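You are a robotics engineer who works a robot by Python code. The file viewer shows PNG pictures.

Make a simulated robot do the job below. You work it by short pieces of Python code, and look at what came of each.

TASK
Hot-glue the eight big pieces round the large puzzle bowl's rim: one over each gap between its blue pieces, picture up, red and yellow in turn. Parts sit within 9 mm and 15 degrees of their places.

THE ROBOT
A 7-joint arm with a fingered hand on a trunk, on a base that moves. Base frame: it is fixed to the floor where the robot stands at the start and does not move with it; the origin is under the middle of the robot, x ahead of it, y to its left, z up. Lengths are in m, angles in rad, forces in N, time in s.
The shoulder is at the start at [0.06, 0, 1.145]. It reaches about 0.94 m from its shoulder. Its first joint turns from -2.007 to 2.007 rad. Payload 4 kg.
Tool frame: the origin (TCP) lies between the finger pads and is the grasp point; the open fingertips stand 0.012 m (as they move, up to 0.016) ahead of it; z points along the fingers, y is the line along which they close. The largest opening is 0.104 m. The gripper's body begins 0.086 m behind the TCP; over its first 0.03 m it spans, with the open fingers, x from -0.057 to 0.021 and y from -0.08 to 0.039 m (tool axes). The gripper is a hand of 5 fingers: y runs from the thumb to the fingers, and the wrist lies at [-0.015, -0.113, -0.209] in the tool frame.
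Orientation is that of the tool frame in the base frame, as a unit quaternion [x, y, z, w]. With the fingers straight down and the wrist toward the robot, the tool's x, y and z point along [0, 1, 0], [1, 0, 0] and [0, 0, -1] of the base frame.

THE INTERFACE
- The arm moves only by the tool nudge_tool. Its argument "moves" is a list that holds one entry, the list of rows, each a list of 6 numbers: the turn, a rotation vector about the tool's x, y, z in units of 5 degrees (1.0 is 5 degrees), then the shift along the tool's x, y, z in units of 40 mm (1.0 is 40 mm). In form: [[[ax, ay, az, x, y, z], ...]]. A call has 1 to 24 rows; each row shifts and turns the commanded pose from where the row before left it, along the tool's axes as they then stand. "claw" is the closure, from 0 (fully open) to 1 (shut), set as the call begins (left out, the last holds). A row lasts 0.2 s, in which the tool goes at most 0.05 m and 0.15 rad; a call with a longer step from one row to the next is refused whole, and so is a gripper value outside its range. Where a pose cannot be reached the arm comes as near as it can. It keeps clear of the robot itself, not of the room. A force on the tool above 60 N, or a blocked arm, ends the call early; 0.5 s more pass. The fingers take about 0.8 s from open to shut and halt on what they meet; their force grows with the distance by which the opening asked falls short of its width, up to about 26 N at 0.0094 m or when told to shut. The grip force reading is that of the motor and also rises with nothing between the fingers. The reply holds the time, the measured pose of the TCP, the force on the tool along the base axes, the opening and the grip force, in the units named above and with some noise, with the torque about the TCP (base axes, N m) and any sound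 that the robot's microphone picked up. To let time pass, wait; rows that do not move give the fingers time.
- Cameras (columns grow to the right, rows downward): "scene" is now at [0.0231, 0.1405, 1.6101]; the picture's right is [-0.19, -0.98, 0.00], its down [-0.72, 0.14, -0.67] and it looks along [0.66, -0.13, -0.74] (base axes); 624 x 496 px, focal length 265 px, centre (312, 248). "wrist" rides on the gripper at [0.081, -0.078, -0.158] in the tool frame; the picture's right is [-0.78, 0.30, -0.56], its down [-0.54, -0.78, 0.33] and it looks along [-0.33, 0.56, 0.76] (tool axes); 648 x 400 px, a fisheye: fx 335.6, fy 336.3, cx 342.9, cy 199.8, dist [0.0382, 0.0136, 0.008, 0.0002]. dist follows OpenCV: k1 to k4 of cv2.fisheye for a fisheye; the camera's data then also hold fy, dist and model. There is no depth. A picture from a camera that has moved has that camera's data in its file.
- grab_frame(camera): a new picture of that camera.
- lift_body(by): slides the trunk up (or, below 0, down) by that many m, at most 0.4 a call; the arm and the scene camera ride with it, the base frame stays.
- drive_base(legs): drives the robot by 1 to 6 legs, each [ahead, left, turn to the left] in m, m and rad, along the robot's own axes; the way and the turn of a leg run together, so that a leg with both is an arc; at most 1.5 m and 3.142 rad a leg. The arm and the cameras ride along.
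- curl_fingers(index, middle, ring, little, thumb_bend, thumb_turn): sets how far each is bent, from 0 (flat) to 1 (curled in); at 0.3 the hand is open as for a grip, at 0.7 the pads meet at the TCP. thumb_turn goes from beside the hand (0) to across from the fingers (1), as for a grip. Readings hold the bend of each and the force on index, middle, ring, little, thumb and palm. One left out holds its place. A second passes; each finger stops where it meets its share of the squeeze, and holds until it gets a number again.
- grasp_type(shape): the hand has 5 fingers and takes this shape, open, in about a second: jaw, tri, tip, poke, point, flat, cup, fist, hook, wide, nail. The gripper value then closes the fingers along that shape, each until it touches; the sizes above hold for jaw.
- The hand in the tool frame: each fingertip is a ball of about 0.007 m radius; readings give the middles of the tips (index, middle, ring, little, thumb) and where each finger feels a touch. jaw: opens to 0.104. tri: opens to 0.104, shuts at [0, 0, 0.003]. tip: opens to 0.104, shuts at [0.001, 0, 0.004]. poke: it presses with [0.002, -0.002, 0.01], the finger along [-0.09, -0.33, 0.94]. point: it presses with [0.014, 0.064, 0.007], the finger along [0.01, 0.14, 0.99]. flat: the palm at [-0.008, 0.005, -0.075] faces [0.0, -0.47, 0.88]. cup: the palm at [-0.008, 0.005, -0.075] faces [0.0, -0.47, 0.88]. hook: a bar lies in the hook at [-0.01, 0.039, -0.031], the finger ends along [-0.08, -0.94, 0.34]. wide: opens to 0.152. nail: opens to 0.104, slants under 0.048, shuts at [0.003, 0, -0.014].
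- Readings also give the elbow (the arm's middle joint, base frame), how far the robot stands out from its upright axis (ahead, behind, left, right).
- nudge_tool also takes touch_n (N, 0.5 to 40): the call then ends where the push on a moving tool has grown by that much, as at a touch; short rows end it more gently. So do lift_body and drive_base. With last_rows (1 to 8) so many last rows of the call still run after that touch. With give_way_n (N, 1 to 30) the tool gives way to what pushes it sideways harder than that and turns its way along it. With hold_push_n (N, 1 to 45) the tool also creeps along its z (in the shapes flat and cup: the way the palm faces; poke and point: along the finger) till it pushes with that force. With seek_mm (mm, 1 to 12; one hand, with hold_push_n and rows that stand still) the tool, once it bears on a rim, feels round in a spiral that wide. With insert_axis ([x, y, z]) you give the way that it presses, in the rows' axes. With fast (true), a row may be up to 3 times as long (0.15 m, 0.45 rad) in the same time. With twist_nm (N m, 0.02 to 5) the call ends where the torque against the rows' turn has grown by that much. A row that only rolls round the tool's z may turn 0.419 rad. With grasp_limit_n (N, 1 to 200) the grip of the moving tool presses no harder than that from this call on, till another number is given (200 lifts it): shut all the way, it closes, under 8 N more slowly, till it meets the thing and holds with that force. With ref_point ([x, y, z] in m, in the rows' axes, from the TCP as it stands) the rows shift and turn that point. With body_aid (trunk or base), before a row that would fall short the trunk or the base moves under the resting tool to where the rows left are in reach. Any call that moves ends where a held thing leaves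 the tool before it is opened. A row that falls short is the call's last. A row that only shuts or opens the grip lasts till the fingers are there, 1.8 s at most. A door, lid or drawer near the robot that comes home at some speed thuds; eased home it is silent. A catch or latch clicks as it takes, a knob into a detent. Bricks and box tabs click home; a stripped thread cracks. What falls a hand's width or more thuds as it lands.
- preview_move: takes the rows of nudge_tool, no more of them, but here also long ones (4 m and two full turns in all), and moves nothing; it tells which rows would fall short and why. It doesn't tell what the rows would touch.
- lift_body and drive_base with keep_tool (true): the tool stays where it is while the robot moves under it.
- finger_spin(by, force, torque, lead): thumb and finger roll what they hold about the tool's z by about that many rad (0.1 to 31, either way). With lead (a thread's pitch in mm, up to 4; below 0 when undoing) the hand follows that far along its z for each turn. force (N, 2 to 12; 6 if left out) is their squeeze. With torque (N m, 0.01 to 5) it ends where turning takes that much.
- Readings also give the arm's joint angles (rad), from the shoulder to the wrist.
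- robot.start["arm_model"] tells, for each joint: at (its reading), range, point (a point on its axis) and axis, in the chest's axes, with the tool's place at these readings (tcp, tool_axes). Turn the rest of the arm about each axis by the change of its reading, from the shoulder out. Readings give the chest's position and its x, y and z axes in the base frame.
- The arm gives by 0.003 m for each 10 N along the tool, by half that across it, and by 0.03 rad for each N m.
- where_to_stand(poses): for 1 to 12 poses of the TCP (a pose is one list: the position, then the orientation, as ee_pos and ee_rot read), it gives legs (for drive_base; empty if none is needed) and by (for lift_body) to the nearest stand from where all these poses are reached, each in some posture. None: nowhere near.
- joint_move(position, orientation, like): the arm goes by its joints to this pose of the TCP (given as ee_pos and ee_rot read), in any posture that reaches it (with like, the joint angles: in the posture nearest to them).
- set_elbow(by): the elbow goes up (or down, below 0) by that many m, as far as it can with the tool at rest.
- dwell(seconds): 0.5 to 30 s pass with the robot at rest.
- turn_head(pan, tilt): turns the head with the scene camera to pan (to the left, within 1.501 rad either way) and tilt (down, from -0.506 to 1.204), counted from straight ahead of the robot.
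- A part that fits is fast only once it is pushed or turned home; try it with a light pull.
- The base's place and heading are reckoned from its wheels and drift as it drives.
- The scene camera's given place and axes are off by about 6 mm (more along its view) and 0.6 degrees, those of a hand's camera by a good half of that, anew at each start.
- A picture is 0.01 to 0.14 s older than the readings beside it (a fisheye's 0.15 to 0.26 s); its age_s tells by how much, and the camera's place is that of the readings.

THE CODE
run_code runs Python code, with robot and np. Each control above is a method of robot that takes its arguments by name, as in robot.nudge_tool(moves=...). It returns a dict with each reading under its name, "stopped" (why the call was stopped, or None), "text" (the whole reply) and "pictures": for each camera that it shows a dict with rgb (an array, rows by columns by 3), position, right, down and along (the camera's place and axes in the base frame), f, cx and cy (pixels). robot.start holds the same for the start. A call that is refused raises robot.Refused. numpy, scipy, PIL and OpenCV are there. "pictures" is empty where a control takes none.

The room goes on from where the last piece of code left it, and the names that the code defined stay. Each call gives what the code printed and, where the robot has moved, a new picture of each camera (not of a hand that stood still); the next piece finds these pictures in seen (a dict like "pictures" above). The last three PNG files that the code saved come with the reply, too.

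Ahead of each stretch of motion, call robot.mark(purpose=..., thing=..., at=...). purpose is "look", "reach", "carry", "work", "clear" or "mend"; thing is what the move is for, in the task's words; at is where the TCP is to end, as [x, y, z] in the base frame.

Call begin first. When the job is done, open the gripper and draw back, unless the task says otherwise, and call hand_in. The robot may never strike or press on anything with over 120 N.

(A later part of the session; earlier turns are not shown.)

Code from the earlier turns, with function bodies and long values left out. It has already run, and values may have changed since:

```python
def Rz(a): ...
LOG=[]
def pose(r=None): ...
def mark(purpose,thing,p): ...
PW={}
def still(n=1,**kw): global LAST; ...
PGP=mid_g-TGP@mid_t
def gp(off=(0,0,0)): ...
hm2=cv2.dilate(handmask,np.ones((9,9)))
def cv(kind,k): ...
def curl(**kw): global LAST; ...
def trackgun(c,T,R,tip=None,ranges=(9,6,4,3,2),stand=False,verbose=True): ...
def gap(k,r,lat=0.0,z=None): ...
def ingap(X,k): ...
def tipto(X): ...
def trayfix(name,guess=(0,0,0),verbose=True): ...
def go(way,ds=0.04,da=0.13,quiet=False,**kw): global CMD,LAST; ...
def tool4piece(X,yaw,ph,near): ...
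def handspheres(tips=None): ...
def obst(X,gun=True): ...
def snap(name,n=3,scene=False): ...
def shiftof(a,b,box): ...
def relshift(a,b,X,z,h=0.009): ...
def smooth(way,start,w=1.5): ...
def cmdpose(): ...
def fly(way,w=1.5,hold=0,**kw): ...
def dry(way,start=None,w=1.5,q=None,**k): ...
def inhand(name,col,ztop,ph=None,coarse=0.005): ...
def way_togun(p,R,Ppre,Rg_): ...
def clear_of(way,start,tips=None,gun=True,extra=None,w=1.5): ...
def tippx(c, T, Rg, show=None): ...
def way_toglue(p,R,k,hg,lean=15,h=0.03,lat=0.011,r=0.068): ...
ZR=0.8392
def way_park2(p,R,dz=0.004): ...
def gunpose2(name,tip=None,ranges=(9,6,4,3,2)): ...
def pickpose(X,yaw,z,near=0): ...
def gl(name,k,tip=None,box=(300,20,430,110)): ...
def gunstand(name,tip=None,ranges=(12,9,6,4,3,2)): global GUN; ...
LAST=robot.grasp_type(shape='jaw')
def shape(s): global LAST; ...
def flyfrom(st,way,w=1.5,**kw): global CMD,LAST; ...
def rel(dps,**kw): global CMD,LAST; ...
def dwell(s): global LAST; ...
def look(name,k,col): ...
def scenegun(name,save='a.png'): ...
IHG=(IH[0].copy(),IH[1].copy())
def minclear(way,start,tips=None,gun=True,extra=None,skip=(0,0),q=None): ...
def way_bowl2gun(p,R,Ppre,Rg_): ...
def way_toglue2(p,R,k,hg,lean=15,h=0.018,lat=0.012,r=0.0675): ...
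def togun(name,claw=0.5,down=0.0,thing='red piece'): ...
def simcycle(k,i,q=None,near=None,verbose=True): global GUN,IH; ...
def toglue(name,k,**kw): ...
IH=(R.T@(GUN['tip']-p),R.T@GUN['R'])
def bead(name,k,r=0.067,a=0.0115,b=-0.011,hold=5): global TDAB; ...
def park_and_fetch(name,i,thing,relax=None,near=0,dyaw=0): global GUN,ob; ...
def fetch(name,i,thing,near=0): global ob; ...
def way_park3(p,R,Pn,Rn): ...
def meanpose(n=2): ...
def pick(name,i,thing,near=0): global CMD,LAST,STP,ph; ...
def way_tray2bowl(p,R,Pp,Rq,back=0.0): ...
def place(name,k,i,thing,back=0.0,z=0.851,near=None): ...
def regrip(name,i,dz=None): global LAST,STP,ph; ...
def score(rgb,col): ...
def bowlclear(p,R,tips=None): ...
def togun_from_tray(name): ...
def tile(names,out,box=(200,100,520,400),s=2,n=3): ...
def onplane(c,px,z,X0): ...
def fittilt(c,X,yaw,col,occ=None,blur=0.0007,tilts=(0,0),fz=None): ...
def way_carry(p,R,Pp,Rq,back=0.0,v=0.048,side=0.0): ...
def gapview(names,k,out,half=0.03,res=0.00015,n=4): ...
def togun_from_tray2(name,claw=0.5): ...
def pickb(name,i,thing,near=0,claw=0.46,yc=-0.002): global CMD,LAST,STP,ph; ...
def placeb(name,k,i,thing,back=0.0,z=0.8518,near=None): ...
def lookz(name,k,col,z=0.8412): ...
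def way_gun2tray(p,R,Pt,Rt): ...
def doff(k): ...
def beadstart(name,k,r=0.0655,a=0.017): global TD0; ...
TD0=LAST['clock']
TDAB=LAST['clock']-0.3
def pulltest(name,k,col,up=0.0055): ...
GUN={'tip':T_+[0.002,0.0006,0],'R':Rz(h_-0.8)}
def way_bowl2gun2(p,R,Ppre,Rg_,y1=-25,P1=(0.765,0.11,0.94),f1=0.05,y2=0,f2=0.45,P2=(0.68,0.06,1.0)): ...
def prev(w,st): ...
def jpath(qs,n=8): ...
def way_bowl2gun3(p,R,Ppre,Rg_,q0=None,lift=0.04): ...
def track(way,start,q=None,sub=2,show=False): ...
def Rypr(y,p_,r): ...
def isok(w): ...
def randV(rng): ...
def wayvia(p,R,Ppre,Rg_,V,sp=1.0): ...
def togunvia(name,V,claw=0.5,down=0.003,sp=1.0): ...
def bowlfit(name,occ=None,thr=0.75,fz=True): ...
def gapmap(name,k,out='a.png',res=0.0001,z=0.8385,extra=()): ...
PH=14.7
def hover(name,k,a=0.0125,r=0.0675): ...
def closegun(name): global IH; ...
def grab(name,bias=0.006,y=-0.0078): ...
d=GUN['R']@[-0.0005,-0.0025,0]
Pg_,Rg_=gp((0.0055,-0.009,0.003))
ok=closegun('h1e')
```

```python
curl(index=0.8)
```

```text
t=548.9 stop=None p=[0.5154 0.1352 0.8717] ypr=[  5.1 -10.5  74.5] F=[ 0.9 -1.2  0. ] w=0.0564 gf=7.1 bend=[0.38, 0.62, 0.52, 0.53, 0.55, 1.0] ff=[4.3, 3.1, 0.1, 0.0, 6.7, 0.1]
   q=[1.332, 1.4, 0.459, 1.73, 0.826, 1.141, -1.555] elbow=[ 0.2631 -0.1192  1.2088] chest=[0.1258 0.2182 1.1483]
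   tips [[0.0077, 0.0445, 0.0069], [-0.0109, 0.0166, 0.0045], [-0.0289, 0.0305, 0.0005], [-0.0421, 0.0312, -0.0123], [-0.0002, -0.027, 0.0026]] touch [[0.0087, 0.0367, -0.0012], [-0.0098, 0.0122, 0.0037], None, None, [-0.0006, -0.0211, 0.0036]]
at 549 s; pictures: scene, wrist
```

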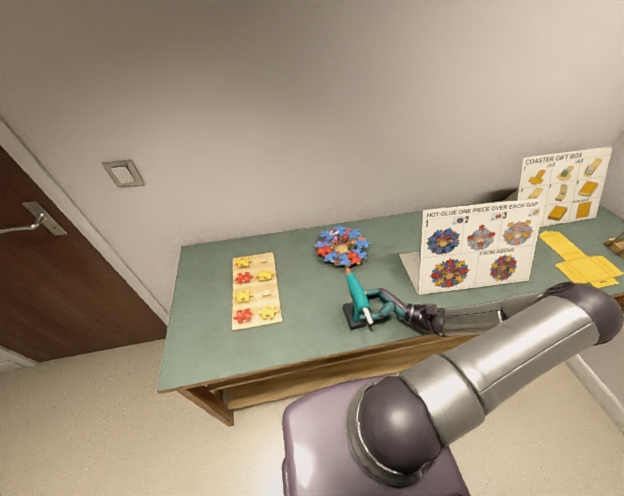

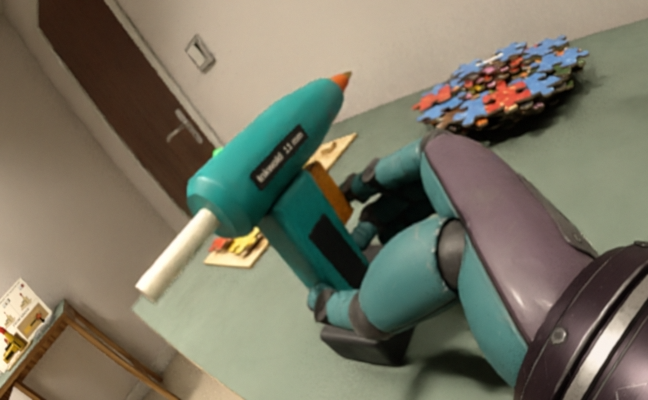

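```python
snap('h1f',3); gunstand('h1f')
Pg_,Rg_=gp((0.0088,-0.008,0.003)); p,R=cmdpose()
mark('mend','glue gun',Pg_)
go([(p,R),(p,R),(Pg_,Rg_)],claw=0,grasp_limit_n=200)
snap('h1g',3); gunstand('h1g'); print('   offset',GUN['R'].T@(pose()[0]-GUN['tip'])-PGP, GUN['R'].T@(PW['h1g'][0]-GUN['tip'])-PGP,LAST['fingertips'])
print(pose()[1].T@GUN['R'])
for nm in ('c17','d1','d1f','f1','g6','h1'):
    c=cv('W',nm); p_,R_=PW[nm]; T_,Rg2,_=trackgun(c,p_+R_@IHG[0],R_@IHG[1],ranges=(12,9,6,4,3,2),stand=False,verbose=False); print(nm,(Rg2.T@(p_-T_)-PGP).round(4),(R_.T@Rg2)[:,0].round(3))
```

```text
track [0.6349 0.1524 0.9409] [ 3.5 -0.3  0. ] n 94 / 104 med 0.25 inl 0.99
t=555.0 stop=None p=[0.5191 0.1377 0.8734] ypr=[  6.3 -10.5  74.6] F=[ 0.2 -0.7 -0.7] w=0.0979 gf=0.1 bend=[0.31, 0.3, 0.3, 0.33, 0.33, 0.97] ff=[0.0, 0.0, 0.0, 0.0, 0.0, 0.0]
   q=[1.312, 1.4, 0.463, 1.717, 0.815, 1.15, -1.543] elbow=[ 0.2697 -0.1171  1.2083] chest=[0.1258 0.2183 1.1483]
   err mm [ 0.9 -0.4  0.9] deg [-0.13  0.11 -0.05]
track [0.6343 0.1522 0.9394] [3.6 0.  0. ] n 94 / 104 med 0.26 inl 0.98
   offset [ 0.0102 -0.0081  0.0039] [ 0.0087 -0.0078  0.0033] [[0.0056, 0.0571, 0.0034], [-0.0104, 0.0594, 0.0032], [-0.0277, 0.0591, 0.0012], [-0.0431, 0.056, -0.0191], [0.0006, -0.0588, 0.002]]
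[[-0.1882  0.2566  0.948 ]
 [ 0.9821  0.0472  0.1822]
 [ 0.002   0.9654 -0.2609]]
c17 [ 0.0077 -0.0051  0.0024] [-0.187  0.982  0.025]
d1 [ 0.0026 -0.0049  0.0018] [-0.182  0.982  0.052]
d1f [ 0.0048 -0.0056  0.0022] [-0.185  0.982  0.034]
f1 [ 0.006  -0.006   0.0015] [-0.191  0.981  0.025]
g6 [ 0.007  -0.0058  0.0014] [-0.19   0.981  0.03 ]
h1 [ 0.0088 -0.006   0.0028] [-0.191  0.981  0.042]
at 555 s; pictures: scene, wrist
```

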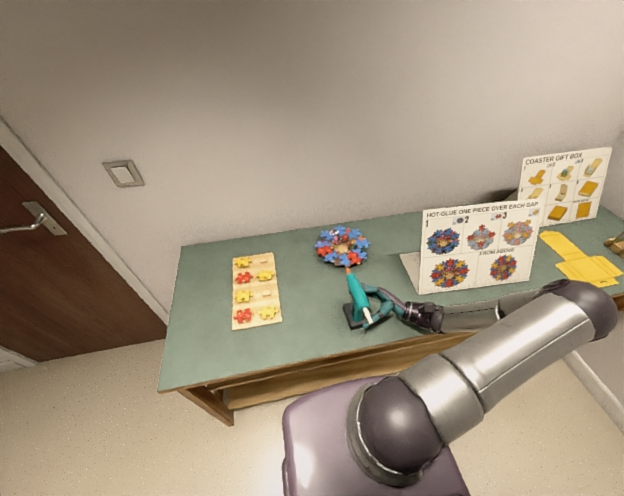

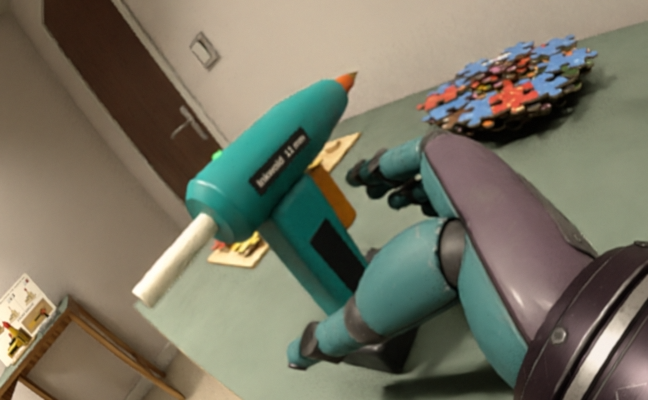

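```python
ok=closegun('h1h'); print(ok)
```

```text
t=561.4 stop=None p=[0.5183 0.138  0.8734] ypr=[  6.4 -10.6  74.5] F=[ 0.  -0.9  0. ] w=0.0484 gf=8.4 bend=[0.38, 0.63, 0.55, 0.55, 0.54, 1.0] ff=[1.2, 5.1, 0.0, 0.0, 6.2, 0.1]
   q=[1.312, 1.401, 0.463, 1.714, 0.815, 1.152, -1.543] elbow=[ 0.2725 -0.1172  1.2084] chest=[0.1258 0.2182 1.1483]
[[0.0053, 0.0436, 0.0068], [-0.0114, 0.0142, 0.0052], [-0.0269, 0.0271, 0.0001], [-0.0431, 0.0303, -0.0123], [0.0, -0.029, 0.0035]] [[0.008, 0.0349, -0.0027], [-0.0096, 0.0108, 0.0053], None, None, [-0.0016, -0.0233, 0.0031]]
track [0.6362 0.1525 0.9394] [ 3.5 -0.1  0.3] n 97 / 104 med 0.26 inl 0.99
   tip px [355.2  71.5]
fingers on gun [[-0.0772, 0.002, -0.0556], [-0.1029, -0.0054, -0.0763], [-0.1475, -0.0062, -0.073]]
False
at 561 s; pictures: scene, wrist
```

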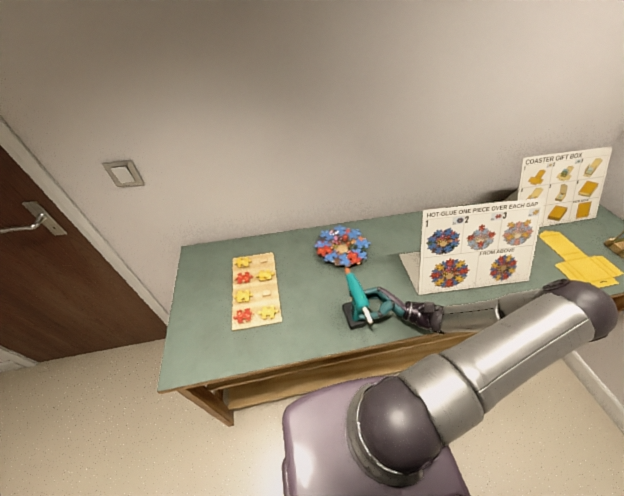

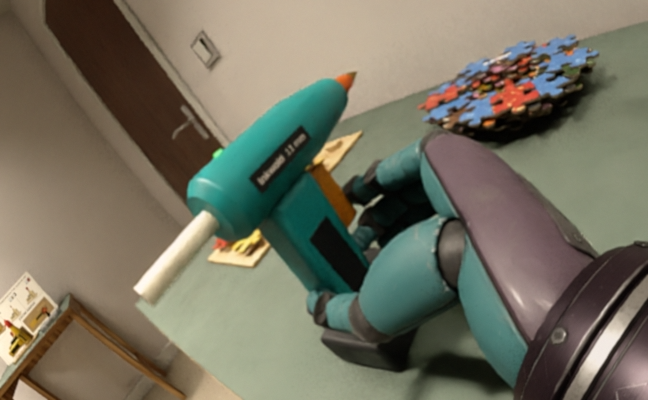

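```python
print(PGP)
for j in (82,101,108,157): print(j,LOG[j]['bend'],LOG[j]['fingertips'][:3],LOG[j].get('touch'),pose(LOG[j-1])[0].round(4),pose(LOG[j])[0].round(4))
tile(['c17','d1f','f1','g6','d1','h1','h1e','h1h'],'a.png',box=(290,140,410,280),s=4,n=4)
```

```text
[-0.1262  0.0007 -0.07  ]
82 [0.45, 0.63, 0.59, 0.47, 0.54, 1.0] [[0.0061, 0.0408, 0.0038], [-0.0107, 0.0162, 0.0044], [-0.0282, 0.0224, -0.0009]] [[0.0067, 0.0346, 0.0041], [-0.0106, 0.011, 0.0041], None, None, [-0.0008, -0.0224, 0.0036]] [0.5044 0.1435 0.8722] [0.5048 0.1437 0.872 ]
101 [0.39, 0.6, 0.55, 0.44, 0.56, 1.0] [[0.0053, 0.0459, 0.0065], [-0.0112, 0.0192, 0.0037], [-0.0283, 0.0272, 0.0]] [[0.0073, 0.04, -0.0021], [-0.0097, 0.0161, 0.004], None, None, [-0.0014, -0.018, 0.0019]] [0.4967 0.1403 0.8717] [0.4967 0.1404 0.8714]
108 [0.42, 0.61, 0.57, 0.57, 0.57, 1.0] [[0.0052, 0.0431, 0.0039], [-0.0109, 0.0188, 0.0038], [-0.0266, 0.0239, -0.0003]] [[0.0072, 0.0374, 0.004], [-0.0089, 0.0136, 0.0041], None, None, [-0.0014, -0.0205, 0.0033]] [0.489  0.1383 0.8726] [0.489  0.1382 0.8727]
157 [0.44, 0.62, 0.57, 0.57, 0.55, 1.0] [[0.0065, 0.0427, 0.0043], [-0.0106, 0.017, 0.0046], [-0.0284, 0.0241, 0.0011]] [[0.0076, 0.0369, 0.0038], [-0.0101, 0.0121, 0.0035], None, None, [-0.0013, -0.0217, 0.0031]] [0.5059 0.1381 0.8708] [0.5057 0.1383 0.8708]
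at 561 s; pictures: a.png
```

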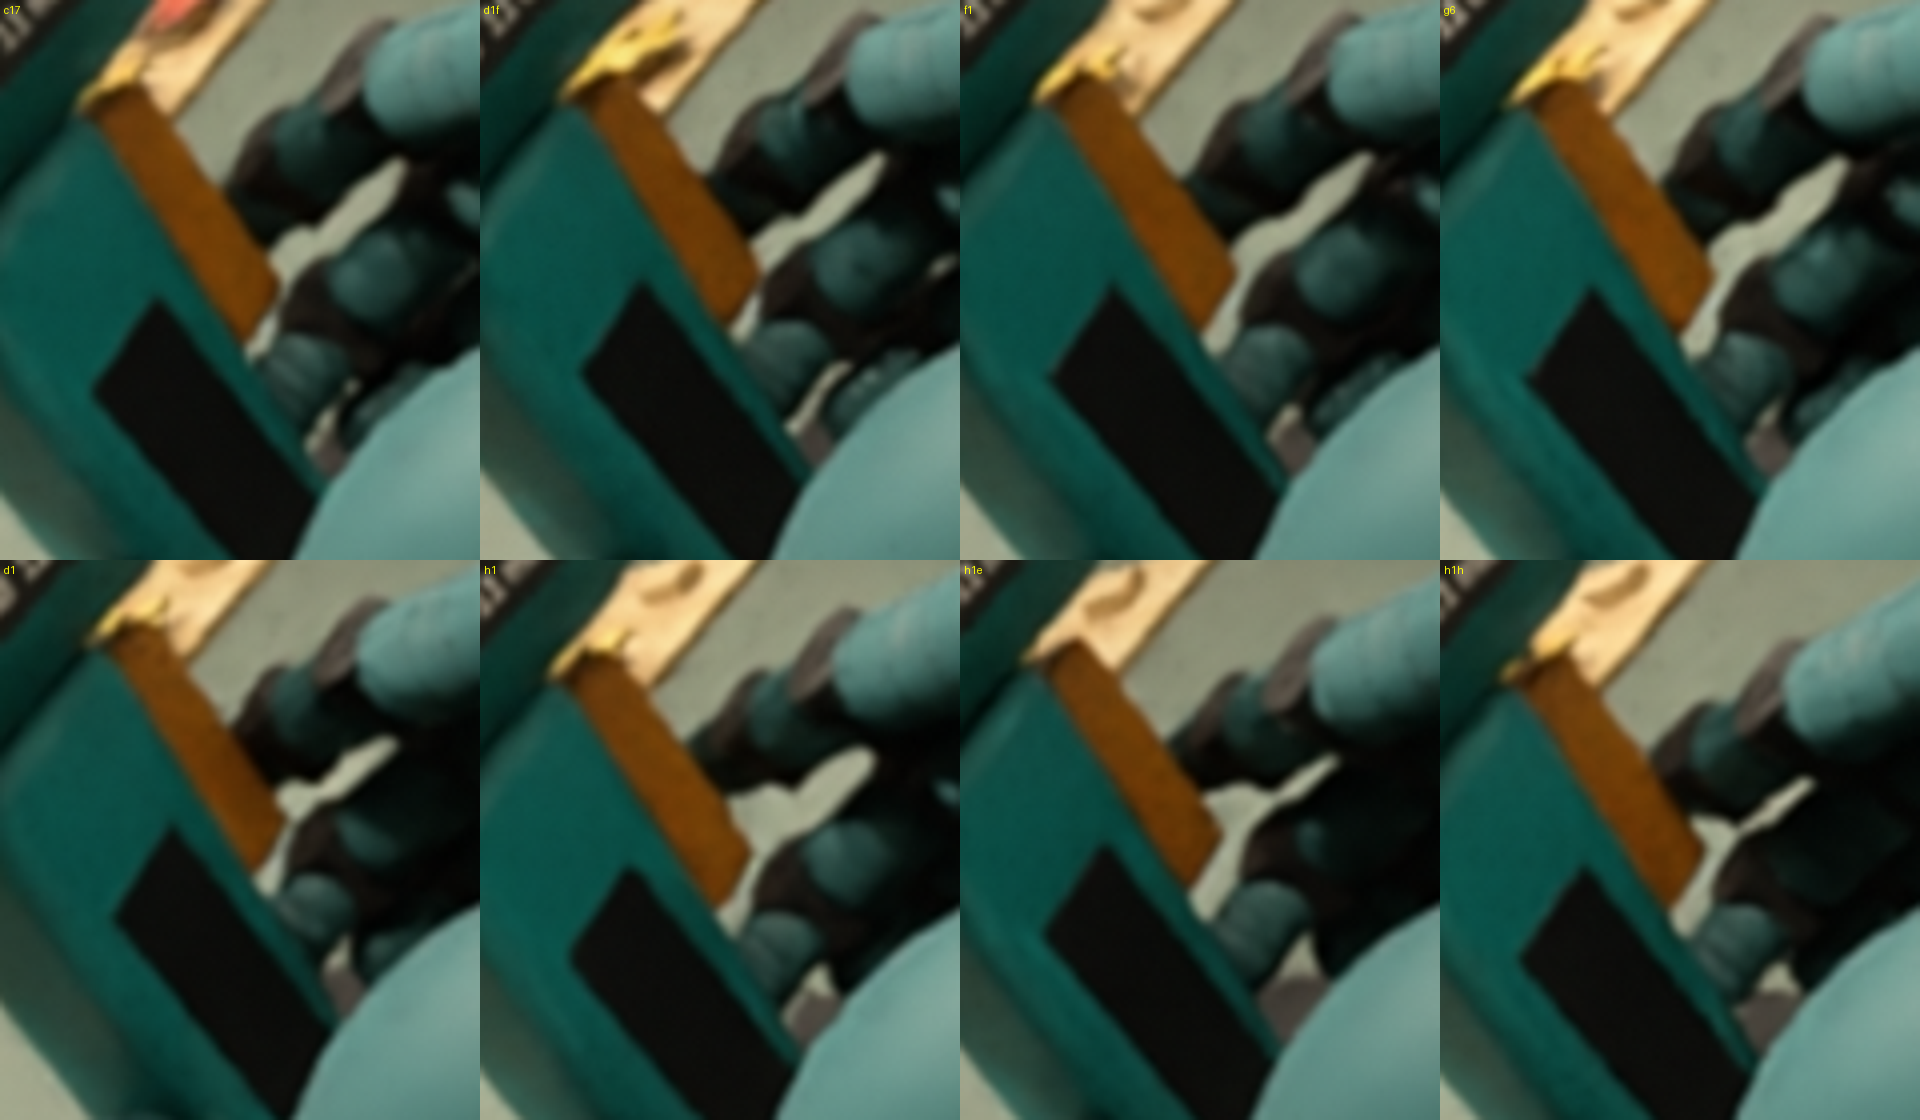

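```python
gunstand('h1h')
Pg_,Rg_=gp((0.0018,-0.007,0.0022)); p,R=cmdpose()
mark('mend','glue gun',Pg_)
go([(p,R),(p,R),((p+Pg_)/2,Rg_),(Pg_,Rg_)],claw=0,grasp_limit_n=200)
snap('h1i',3); gunstand('h1i'); print('   offset',GUN['R'].T@(pose()[0]-GUN['tip'])-PGP, GUN['R'].T@(PW['h1i'][0]-GUN['tip'])-PGP,LAST['fingertips'])
```

```text
track [0.6357 0.1538 0.9392] [4.3 0.  0. ] n 97 / 104 med 0.21 inl 1.0
t=567.5 stop=None p=[0.511  0.1387 0.8728] ypr=[  6.7 -10.5  74.6] F=[ 0.1 -0.5 -0.4] w=0.097 gf=0.1 bend=[0.31, 0.3, 0.3, 0.3, 0.33, 0.98] ff=[0.0, 0.0, 0.0, 0.0, 0.0, 0.1]
   q=[1.318, 1.401, 0.456, 1.721, 0.805, 1.157, -1.546] elbow=[ 0.27   -0.1157  1.2056] chest=[0.1257 0.2183 1.1483]
   err mm [-1.1  0.3  1.1] deg [-0.11  0.12 -0.43]
track [0.6342 0.1552 0.9393] [4.5 0.  0. ] n 94 / 104 med 0.26 inl 0.98
   offset [ 0.0021 -0.0076  0.0033] [ 0.0025 -0.0075  0.0023] [[0.006, 0.0584, 0.0031], [-0.0113, 0.0596, 0.0037], [-0.0285, 0.0586, 0.0003], [-0.0436, 0.0567, -0.0188], [0.0, -0.0597, 0.001]]
at 568 s; pictures: scene, wrist
```

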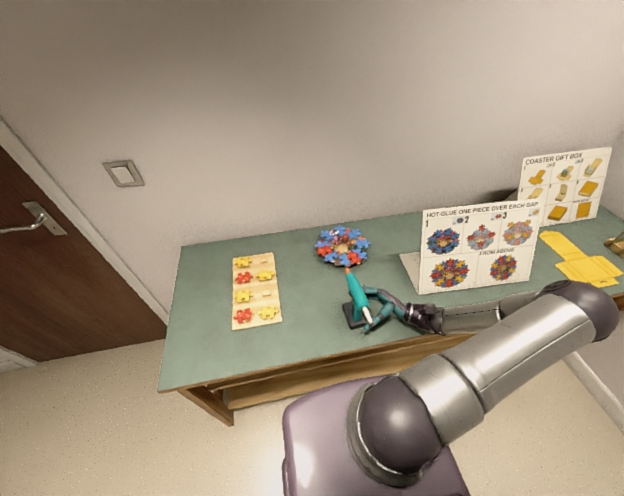

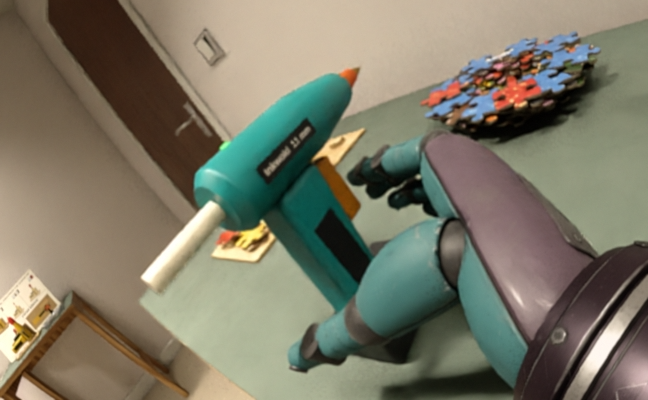

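```python
ok=closegun('h1j'); print(ok)
```

```text
t=573.7 stop=None p=[0.5112 0.1387 0.8725] ypr=[  6.7 -10.5  74.6] F=[-0.   1.6  0.3] w=0.0449 gf=8.1 bend=[0.4, 0.59, 0.55, 0.44, 0.57, 1.0] ff=[2.8, 2.3, 0.1, 0.0, 5.0, 0.0]
   q=[1.318, 1.401, 0.456, 1.721, 0.805, 1.157, -1.546] elbow=[ 0.271  -0.1143  1.2092] chest=[0.1258 0.2183 1.1483]
[[0.0065, 0.0457, 0.0038], [-0.0109, 0.0214, 0.0045], [-0.0274, 0.0272, 0.0], [-0.043, 0.0419, -0.0116], [-0.0002, -0.0233, 0.0029]] [[0.007, 0.04, 0.004], [-0.0094, 0.0161, 0.0042], None, None, [-0.0006, -0.0181, 0.003]]
track [0.6357 0.1528 0.9399] [ 3.4 -0.1  0.6] n 96 / 104 med 0.26 inl 0.97
   tip px [359.4  65.9]
fingers on gun [[-0.0811, 0.0009, -0.0547], [-0.1017, -0.0045, -0.0757], [-0.1476, -0.0059, -0.0732]]
False
at 574 s; pictures: scene, wrist
```

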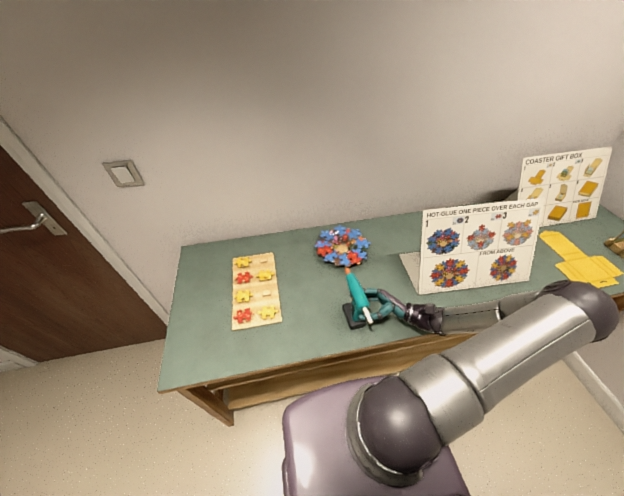

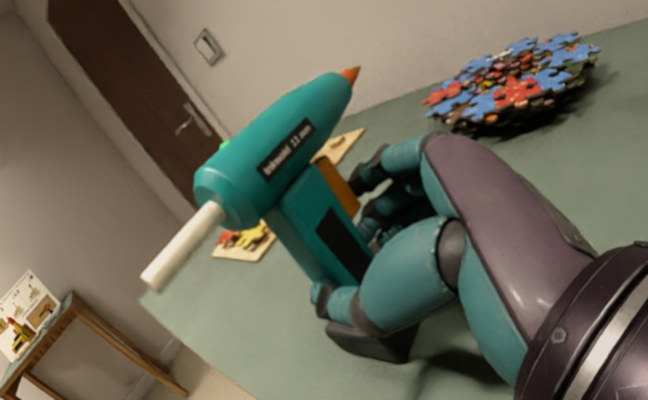

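```python
t_=LAST['clock']
hover('h2',0,a=-0.0125,r=0.067); print(LAST['clock']-t_)
```

```text
rows 19 {'table': (30, 3), 'card': (61, 15), 'bowl': (37, 16)} ik 0.0002 dq [0.3 0.2 0.1 0.2 0.4 0.3 0.8] q [0.87 1.15 0.63 1.62 1.59 0.56 0.13]
t=578.0 stop=None p=[0.8132 0.1498 0.9765] ypr=[ -3.2  68.5 136.5] F=[-0.6 -0.3 -3.2] w=0.0423 gf=14.8 bend=[0.41, 0.58, 0.57, 0.45, 0.59, 1.0] ff=[5.8, 7.5, 0.0, 0.0, 9.8, 0.0]
   q=[0.869, 1.154, 0.625, 1.616, 1.585, 0.572, 0.124] elbow=[ 0.3885 -0.0257  1.2881] chest=[0.1257 0.2184 1.1463]
   err mm [0.8 0.1 0.7] deg [ 0.18 -0.38  0.23]
   rows 19  took 4.3
[[0.0065, 0.0452, 0.0038], [-0.011, 0.0215, 0.0044], [-0.0275, 0.0252, 0.0], [-0.0429, 0.0413, -0.0121], [0.0002, -0.0213, 0.0031]] [[0.0064, 0.0399, 0.0038], [-0.0096, 0.0163, 0.0037], None, None, [0.0, -0.0163, 0.003]]
track [0.8849 0.1048 0.8611] [17.4 74.6 76.5] n 93 / 104 med 0.28 inl 0.96
   tip px [350.1  64.5]
tip in gap [ 0.0643 -0.0151  0.0228]
fingers on gun [[-0.0829, -0.0005, -0.0557], [-0.1037, -0.0041, -0.0762], [-0.1477, -0.0056, -0.0712]]
ring offsets [[0.0, -5.1, -1.4, 0.0, 0.9], [1.0, -5.1, -1.5, -0.8, 0.9]]
h2 n 2 bowl dx,dy,dphi,dz [-5.14 -1.19 -0.21  0.01] rms 0.18
4.2999999999999545
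at 578 s; pictures: scene, wrist, a.png, b.png
```

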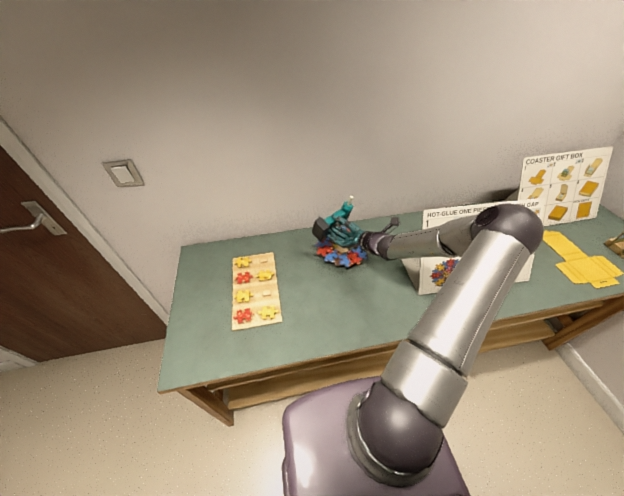

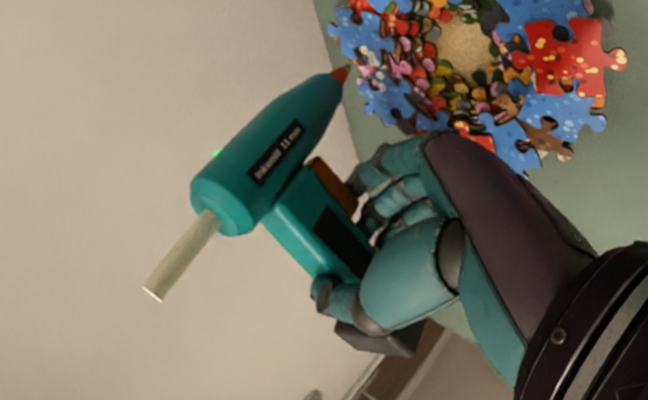

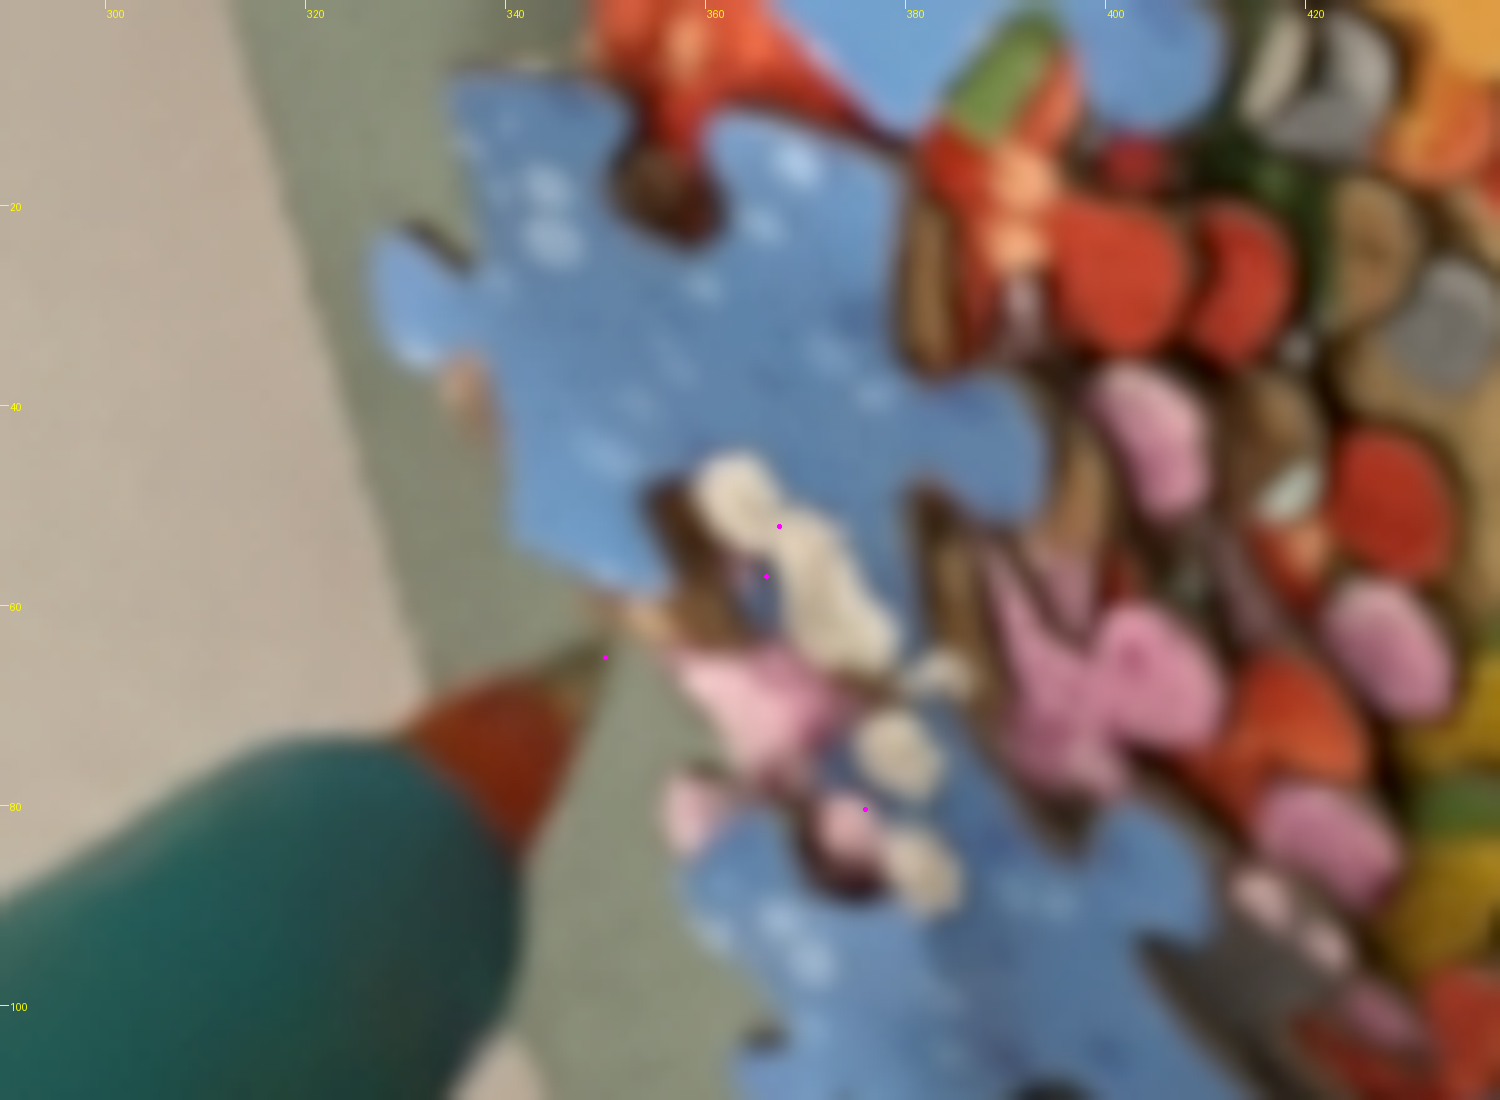

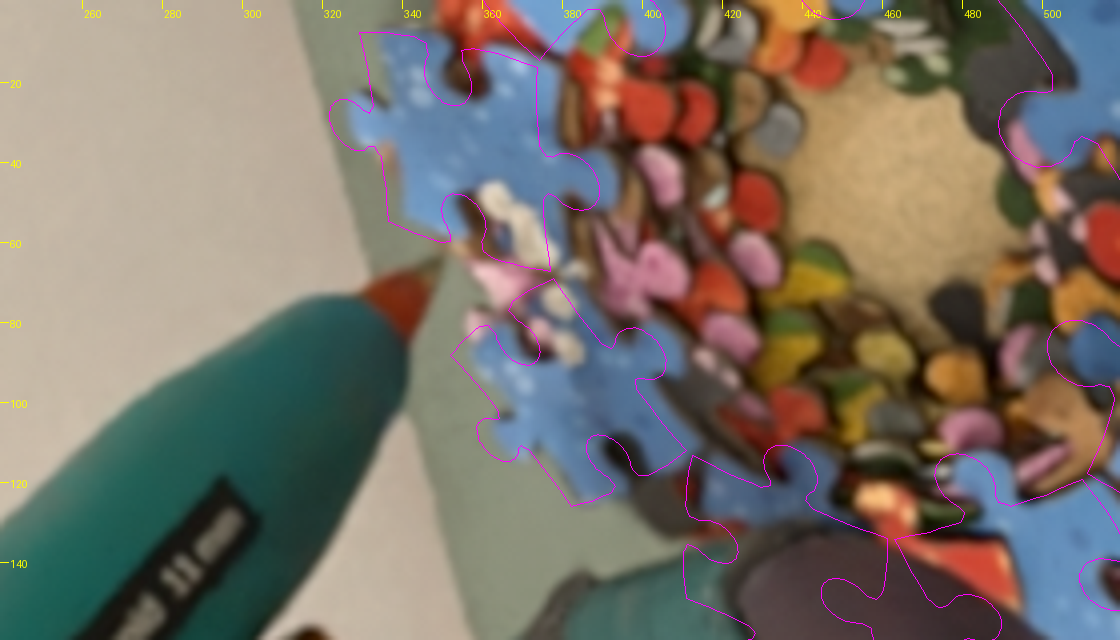

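```python
def beadstart(name,k,r=0.0665,a=0.0125,h=0.0105):
    global TD0
    P1,R1=tipto(gap(k,r,a,ZR+h)-doff(k))
    mark('work','glue',P1)
    p,R=cmdpose()
    go([(p+(P1-p)*[0.7,0.7,0.4],R1),(P1,R1)]+[(P1+[0,0,-0.0001*j],R1) for j in(1,2,3,4)],claw=1,grasp_limit_n=200)
    TD0=LAST['clock']; T,Rg=gl(name,k,box=(300,10,430,100)); bowlfit(name,hm2); print('dab would land',ingap(T+doff(k),k)[:2]); return T,Rg
T,Rg=beadstart('h3',0,r=0.0655,a=-0.013)
```

```text
t=579.9 stop=None p=[0.8083 0.1478 0.9639] ypr=[ -3.6  68.5 136.1] F=[ 0.6 -0.3 -4. ] w=0.0386 gf=25.9 bend=[0.43, 0.58, 0.56, 0.48, 0.59, 1.0] ff=[11.1, 12.5, 0.0, 0.0, 20.1, 0.0]
   q=[0.876, 1.178, 0.621, 1.62, 1.595, 0.578, 0.086] elbow=[ 0.3903 -0.0315  1.2802] chest=[0.1257 0.2184 1.1463]
   err mm [ 0.9 -1.2 -1.1] deg [-0.15  0.05 -0.03]
[[0.0061, 0.0416, 0.0038], [-0.0124, 0.0237, 0.0032], [-0.0268, 0.0259, -0.0001], [-0.0434, 0.0376, -0.012], [-0.0005, -0.0186, 0.002]] [[0.0068, 0.0381, 0.0039], [-0.0107, 0.0193, 0.0043], None, None, [-0.0009, -0.0147, 0.0026]]
track [0.8791 0.1049 0.846 ] [16.8 74.9 76.1] n 93 / 104 med 0.26 inl 0.96
   tip px [352.4  63.9]
tip in gap [ 0.0588 -0.0137  0.0078]
fingers on gun [[-0.0881, -0.0003, -0.0561], [-0.103, -0.0053, -0.0766], [-0.1465, -0.0067, -0.0709]]
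h3 n 2 bowl dx,dy,dphi,dz [-4.27 -0.84 -0.08  0.49] rms 0.22
dab would land [ 0.0645 -0.0124]
at 580 s; pictures: scene, wrist, a.png
```

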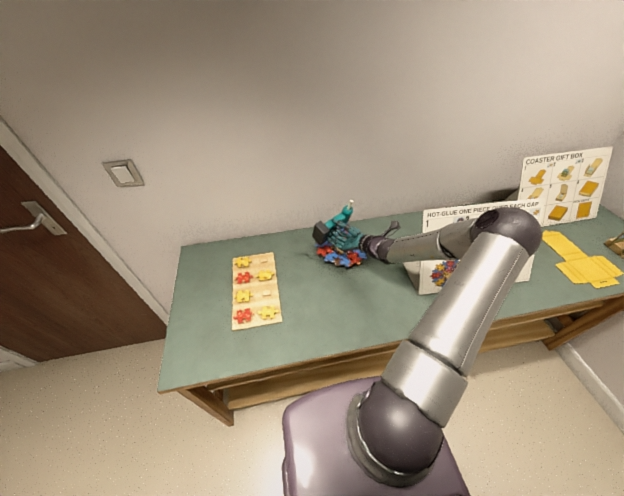

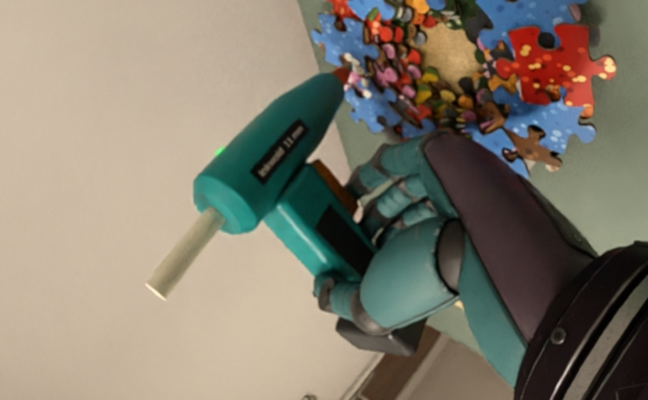

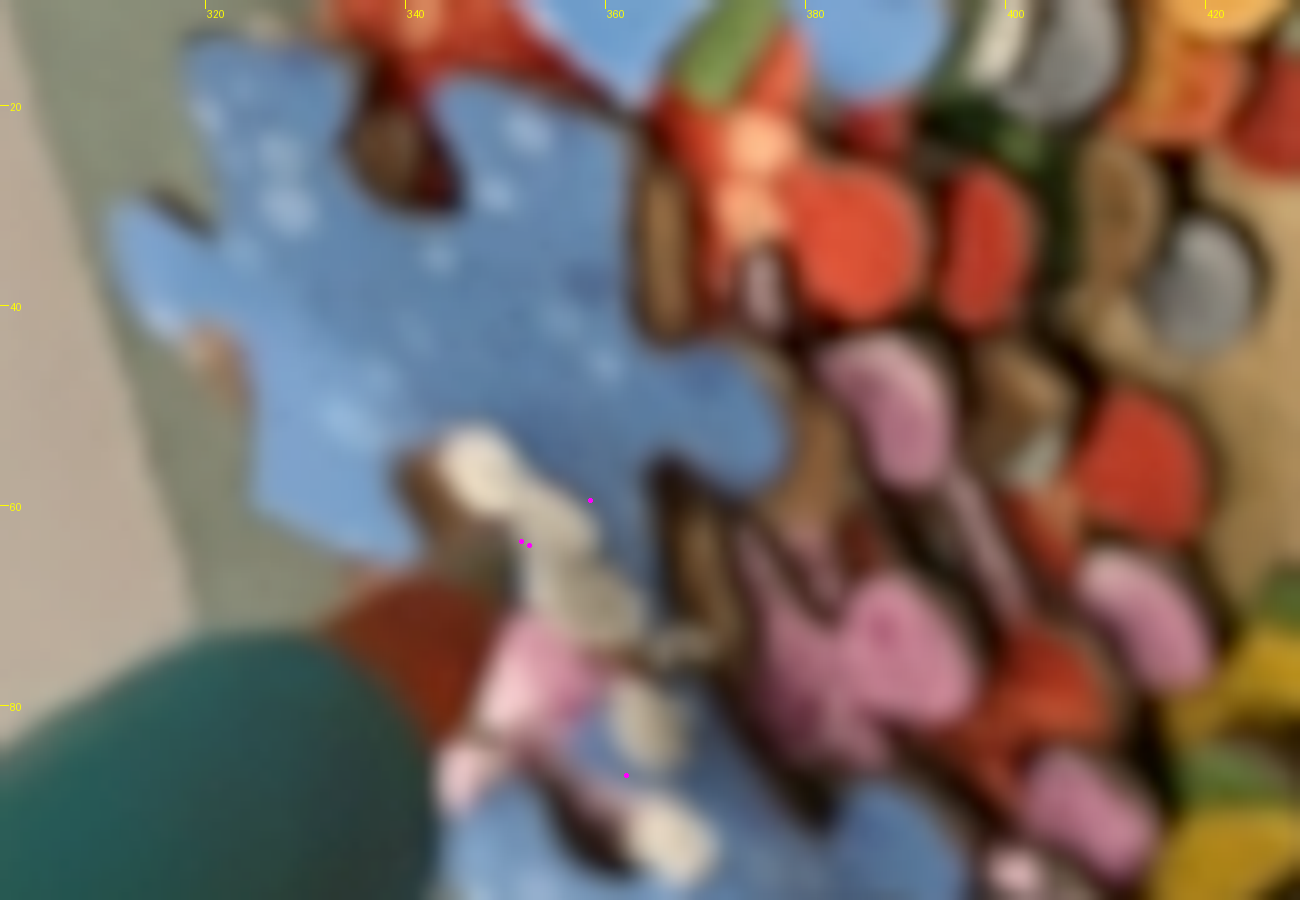

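```python
curl(middle=LAST['bend'][1]-0.017); TD0=LAST['clock']
T,Rg=gl('h4',0,box=(300,20,430,110)); bowlfit('h4',hm2)
```

```text
t=581.3 stop=None p=[0.8082 0.1476 0.9638] ypr=[ -3.6  68.5 136.1] F=[ 0.1  0.2 -3.9] w=0.0461 gf=20.1 bend=[0.41, 0.55, 0.57, 0.49, 0.61, 1.0] ff=[12.4, 8.9, 0.7, 0.0, 18.2, 0.1]
   q=[0.876, 1.178, 0.621, 1.62, 1.595, 0.578, 0.086] elbow=[ 0.3903 -0.0315  1.2802] chest=[0.1257 0.2184 1.1463]
   tips [[0.0063, 0.044, 0.0045], [-0.0119, 0.026, 0.005], [-0.0268, 0.0248, -0.0002], [-0.0429, 0.0373, -0.0119], [0.0007, -0.0158, 0.0013]] touch [[0.0056, 0.0406, 0.004], [-0.0105, 0.0219, 0.0048], [-0.0262, 0.0192, 0.0], None, [-0.0008, -0.0108, 0.0021]]
[[0.0063, 0.044, 0.0045], [-0.0119, 0.026, 0.005], [-0.0268, 0.0248, -0.0002], [-0.0429, 0.0373, -0.0119], [0.0007, -0.0158, 0.0013]] [[0.0056, 0.0406, 0.004], [-0.0105, 0.0219, 0.0048], [-0.0262, 0.0192, 0.0], None, [-0.0008, -0.0108, 0.0021]]
track [0.8818 0.1029 0.8439] [13.5 73.8 73.4] n 90 / 104 med 0.26 inl 0.96
   tip px [351.   60.3]
tip in gap [ 0.0608 -0.0163  0.0056]
fingers on gun [[-0.0896, 0.0005, -0.0566], [-0.1051, -0.0033, -0.0767], [-0.1481, -0.0063, -0.0688]]
h4 n 2 bowl dx,dy,dphi,dz [-4.4  -0.51 -0.25  1.09] rms 0.19
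at 581 s; pictures: scene, wrist, a.png
```

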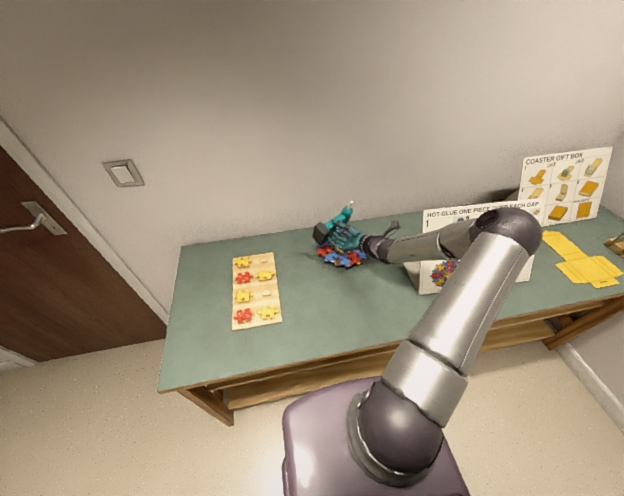

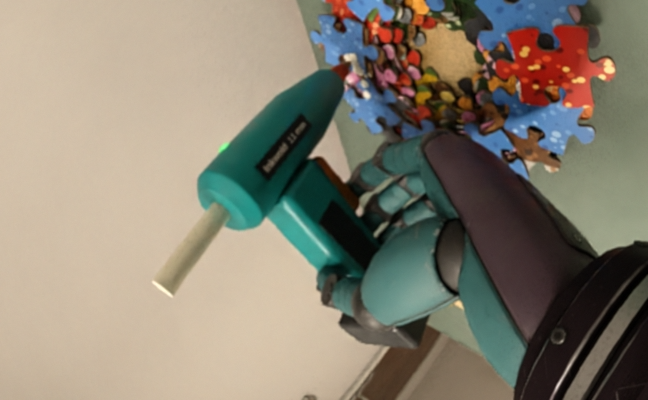

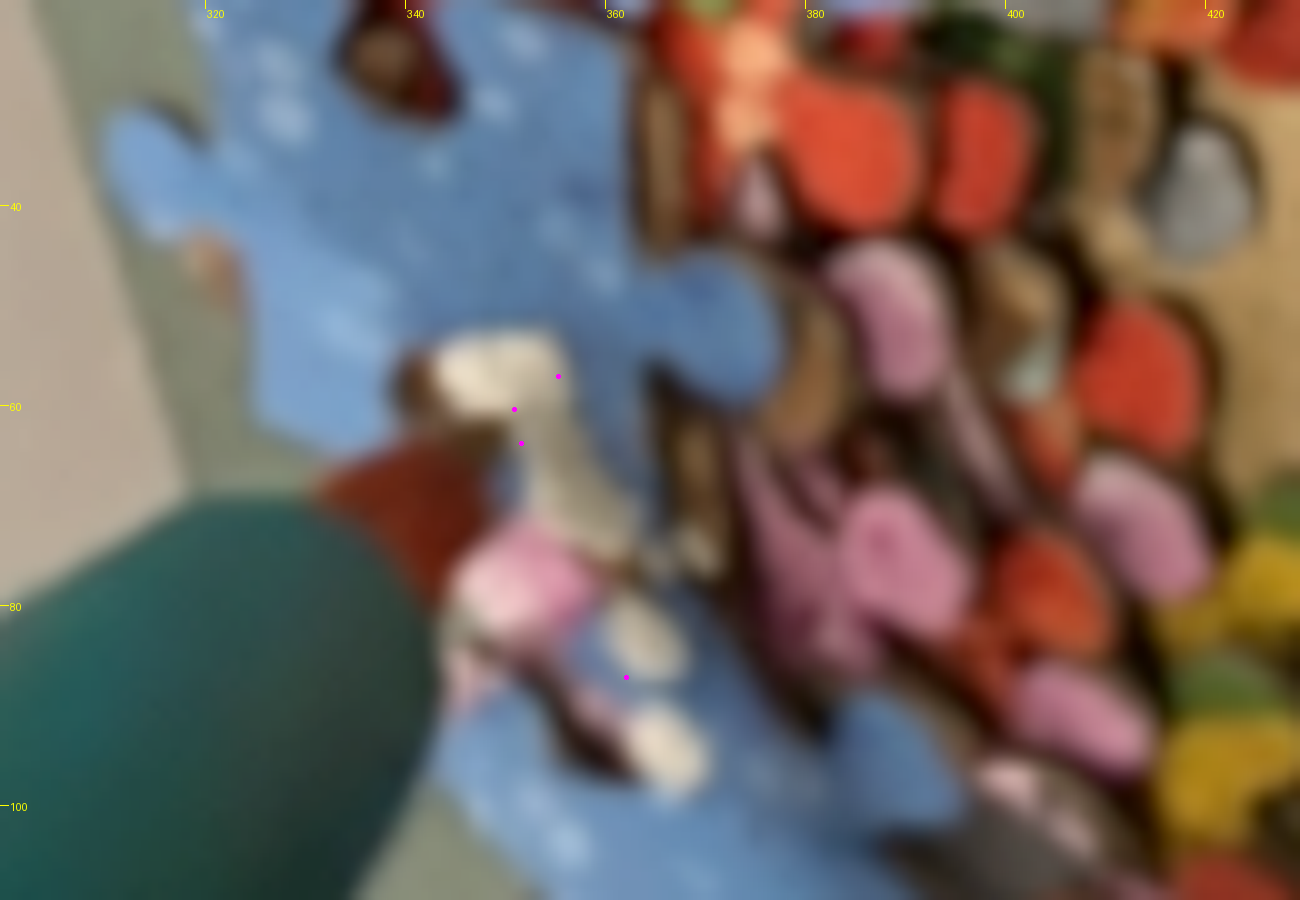

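```python
def sweep(name,k,px,off,b,r=0.067,dz=0.002,step=0.0058):
    global TDAB
    c=cv('W',name); D0=onplane(c,np.array(px,float),0.8398,gap(k,0.067))-np.r_[np.array(off[:2])*0.001,0]; g=ingap(D0,k); print('first dab',g[:2])
    n=int(np.ceil(abs(b-g[1])/step)); pts=[g*[1,1,0]]+[np.array([r if j>1 else (r+g[0])/2,g[1]+(b-g[1])*j/n,dz]) for j in range(1,n+1)]
    dps=np.diff(np.array(pts),axis=0)@Rz(PH+45*k).T
    mark('work','glue',pose()[0]+dps.sum(0))
    rel(list(dps)); TDAB=LAST['clock']-0.3
    return gl(name+'s',k,box=(300,10,430,100))
T,Rg=sweep('h4',0,(352.5,57.3),(-4.4,-0.5),0.015,r=0.0662)
```

```text
first dab [ 0.0666 -0.0177]
t=583.2 stop=None p=[0.7968 0.1807 0.9686] ypr=[ -3.6  68.5 136.1] F=[ 0.3  0.4 -3.3] w=0.0458 gf=19.0 bend=[0.41, 0.55, 0.57, 0.49, 0.61, 1.0] ff=[12.6, 8.0, 0.5, 0.1, 17.3, 0.0]
   q=[0.873, 1.169, 0.665, 1.702, 1.737, 0.539, -0.066] elbow=[ 0.3946 -0.0272  1.2844] chest=[0.1256 0.2185 1.1463]
[[0.0063, 0.044, 0.0045], [-0.0125, 0.0261, 0.0043], [-0.0274, 0.0248, 0.0], [-0.0429, 0.0373, -0.0119], [0.0007, -0.0158, 0.0013]] [[0.0062, 0.0403, 0.0034], [-0.0122, 0.0231, 0.0041], [-0.0264, 0.0187, -0.0005], None, [-0.0004, -0.0114, 0.0019]]
track [0.8742 0.1337 0.8499] [12.9 73.6 71.4] n 89 / 104 med 0.25 inl 0.96
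   tip px [349.1  61.3]
tip in gap [0.0613 0.0155 0.0117]
fingers on gun [[-0.0885, 0.0007, -0.0566], [-0.1039, -0.0033, -0.0772], [-0.147, -0.0058, -0.0688]]
at 583 s; pictures: scene, wrist, a.png
```

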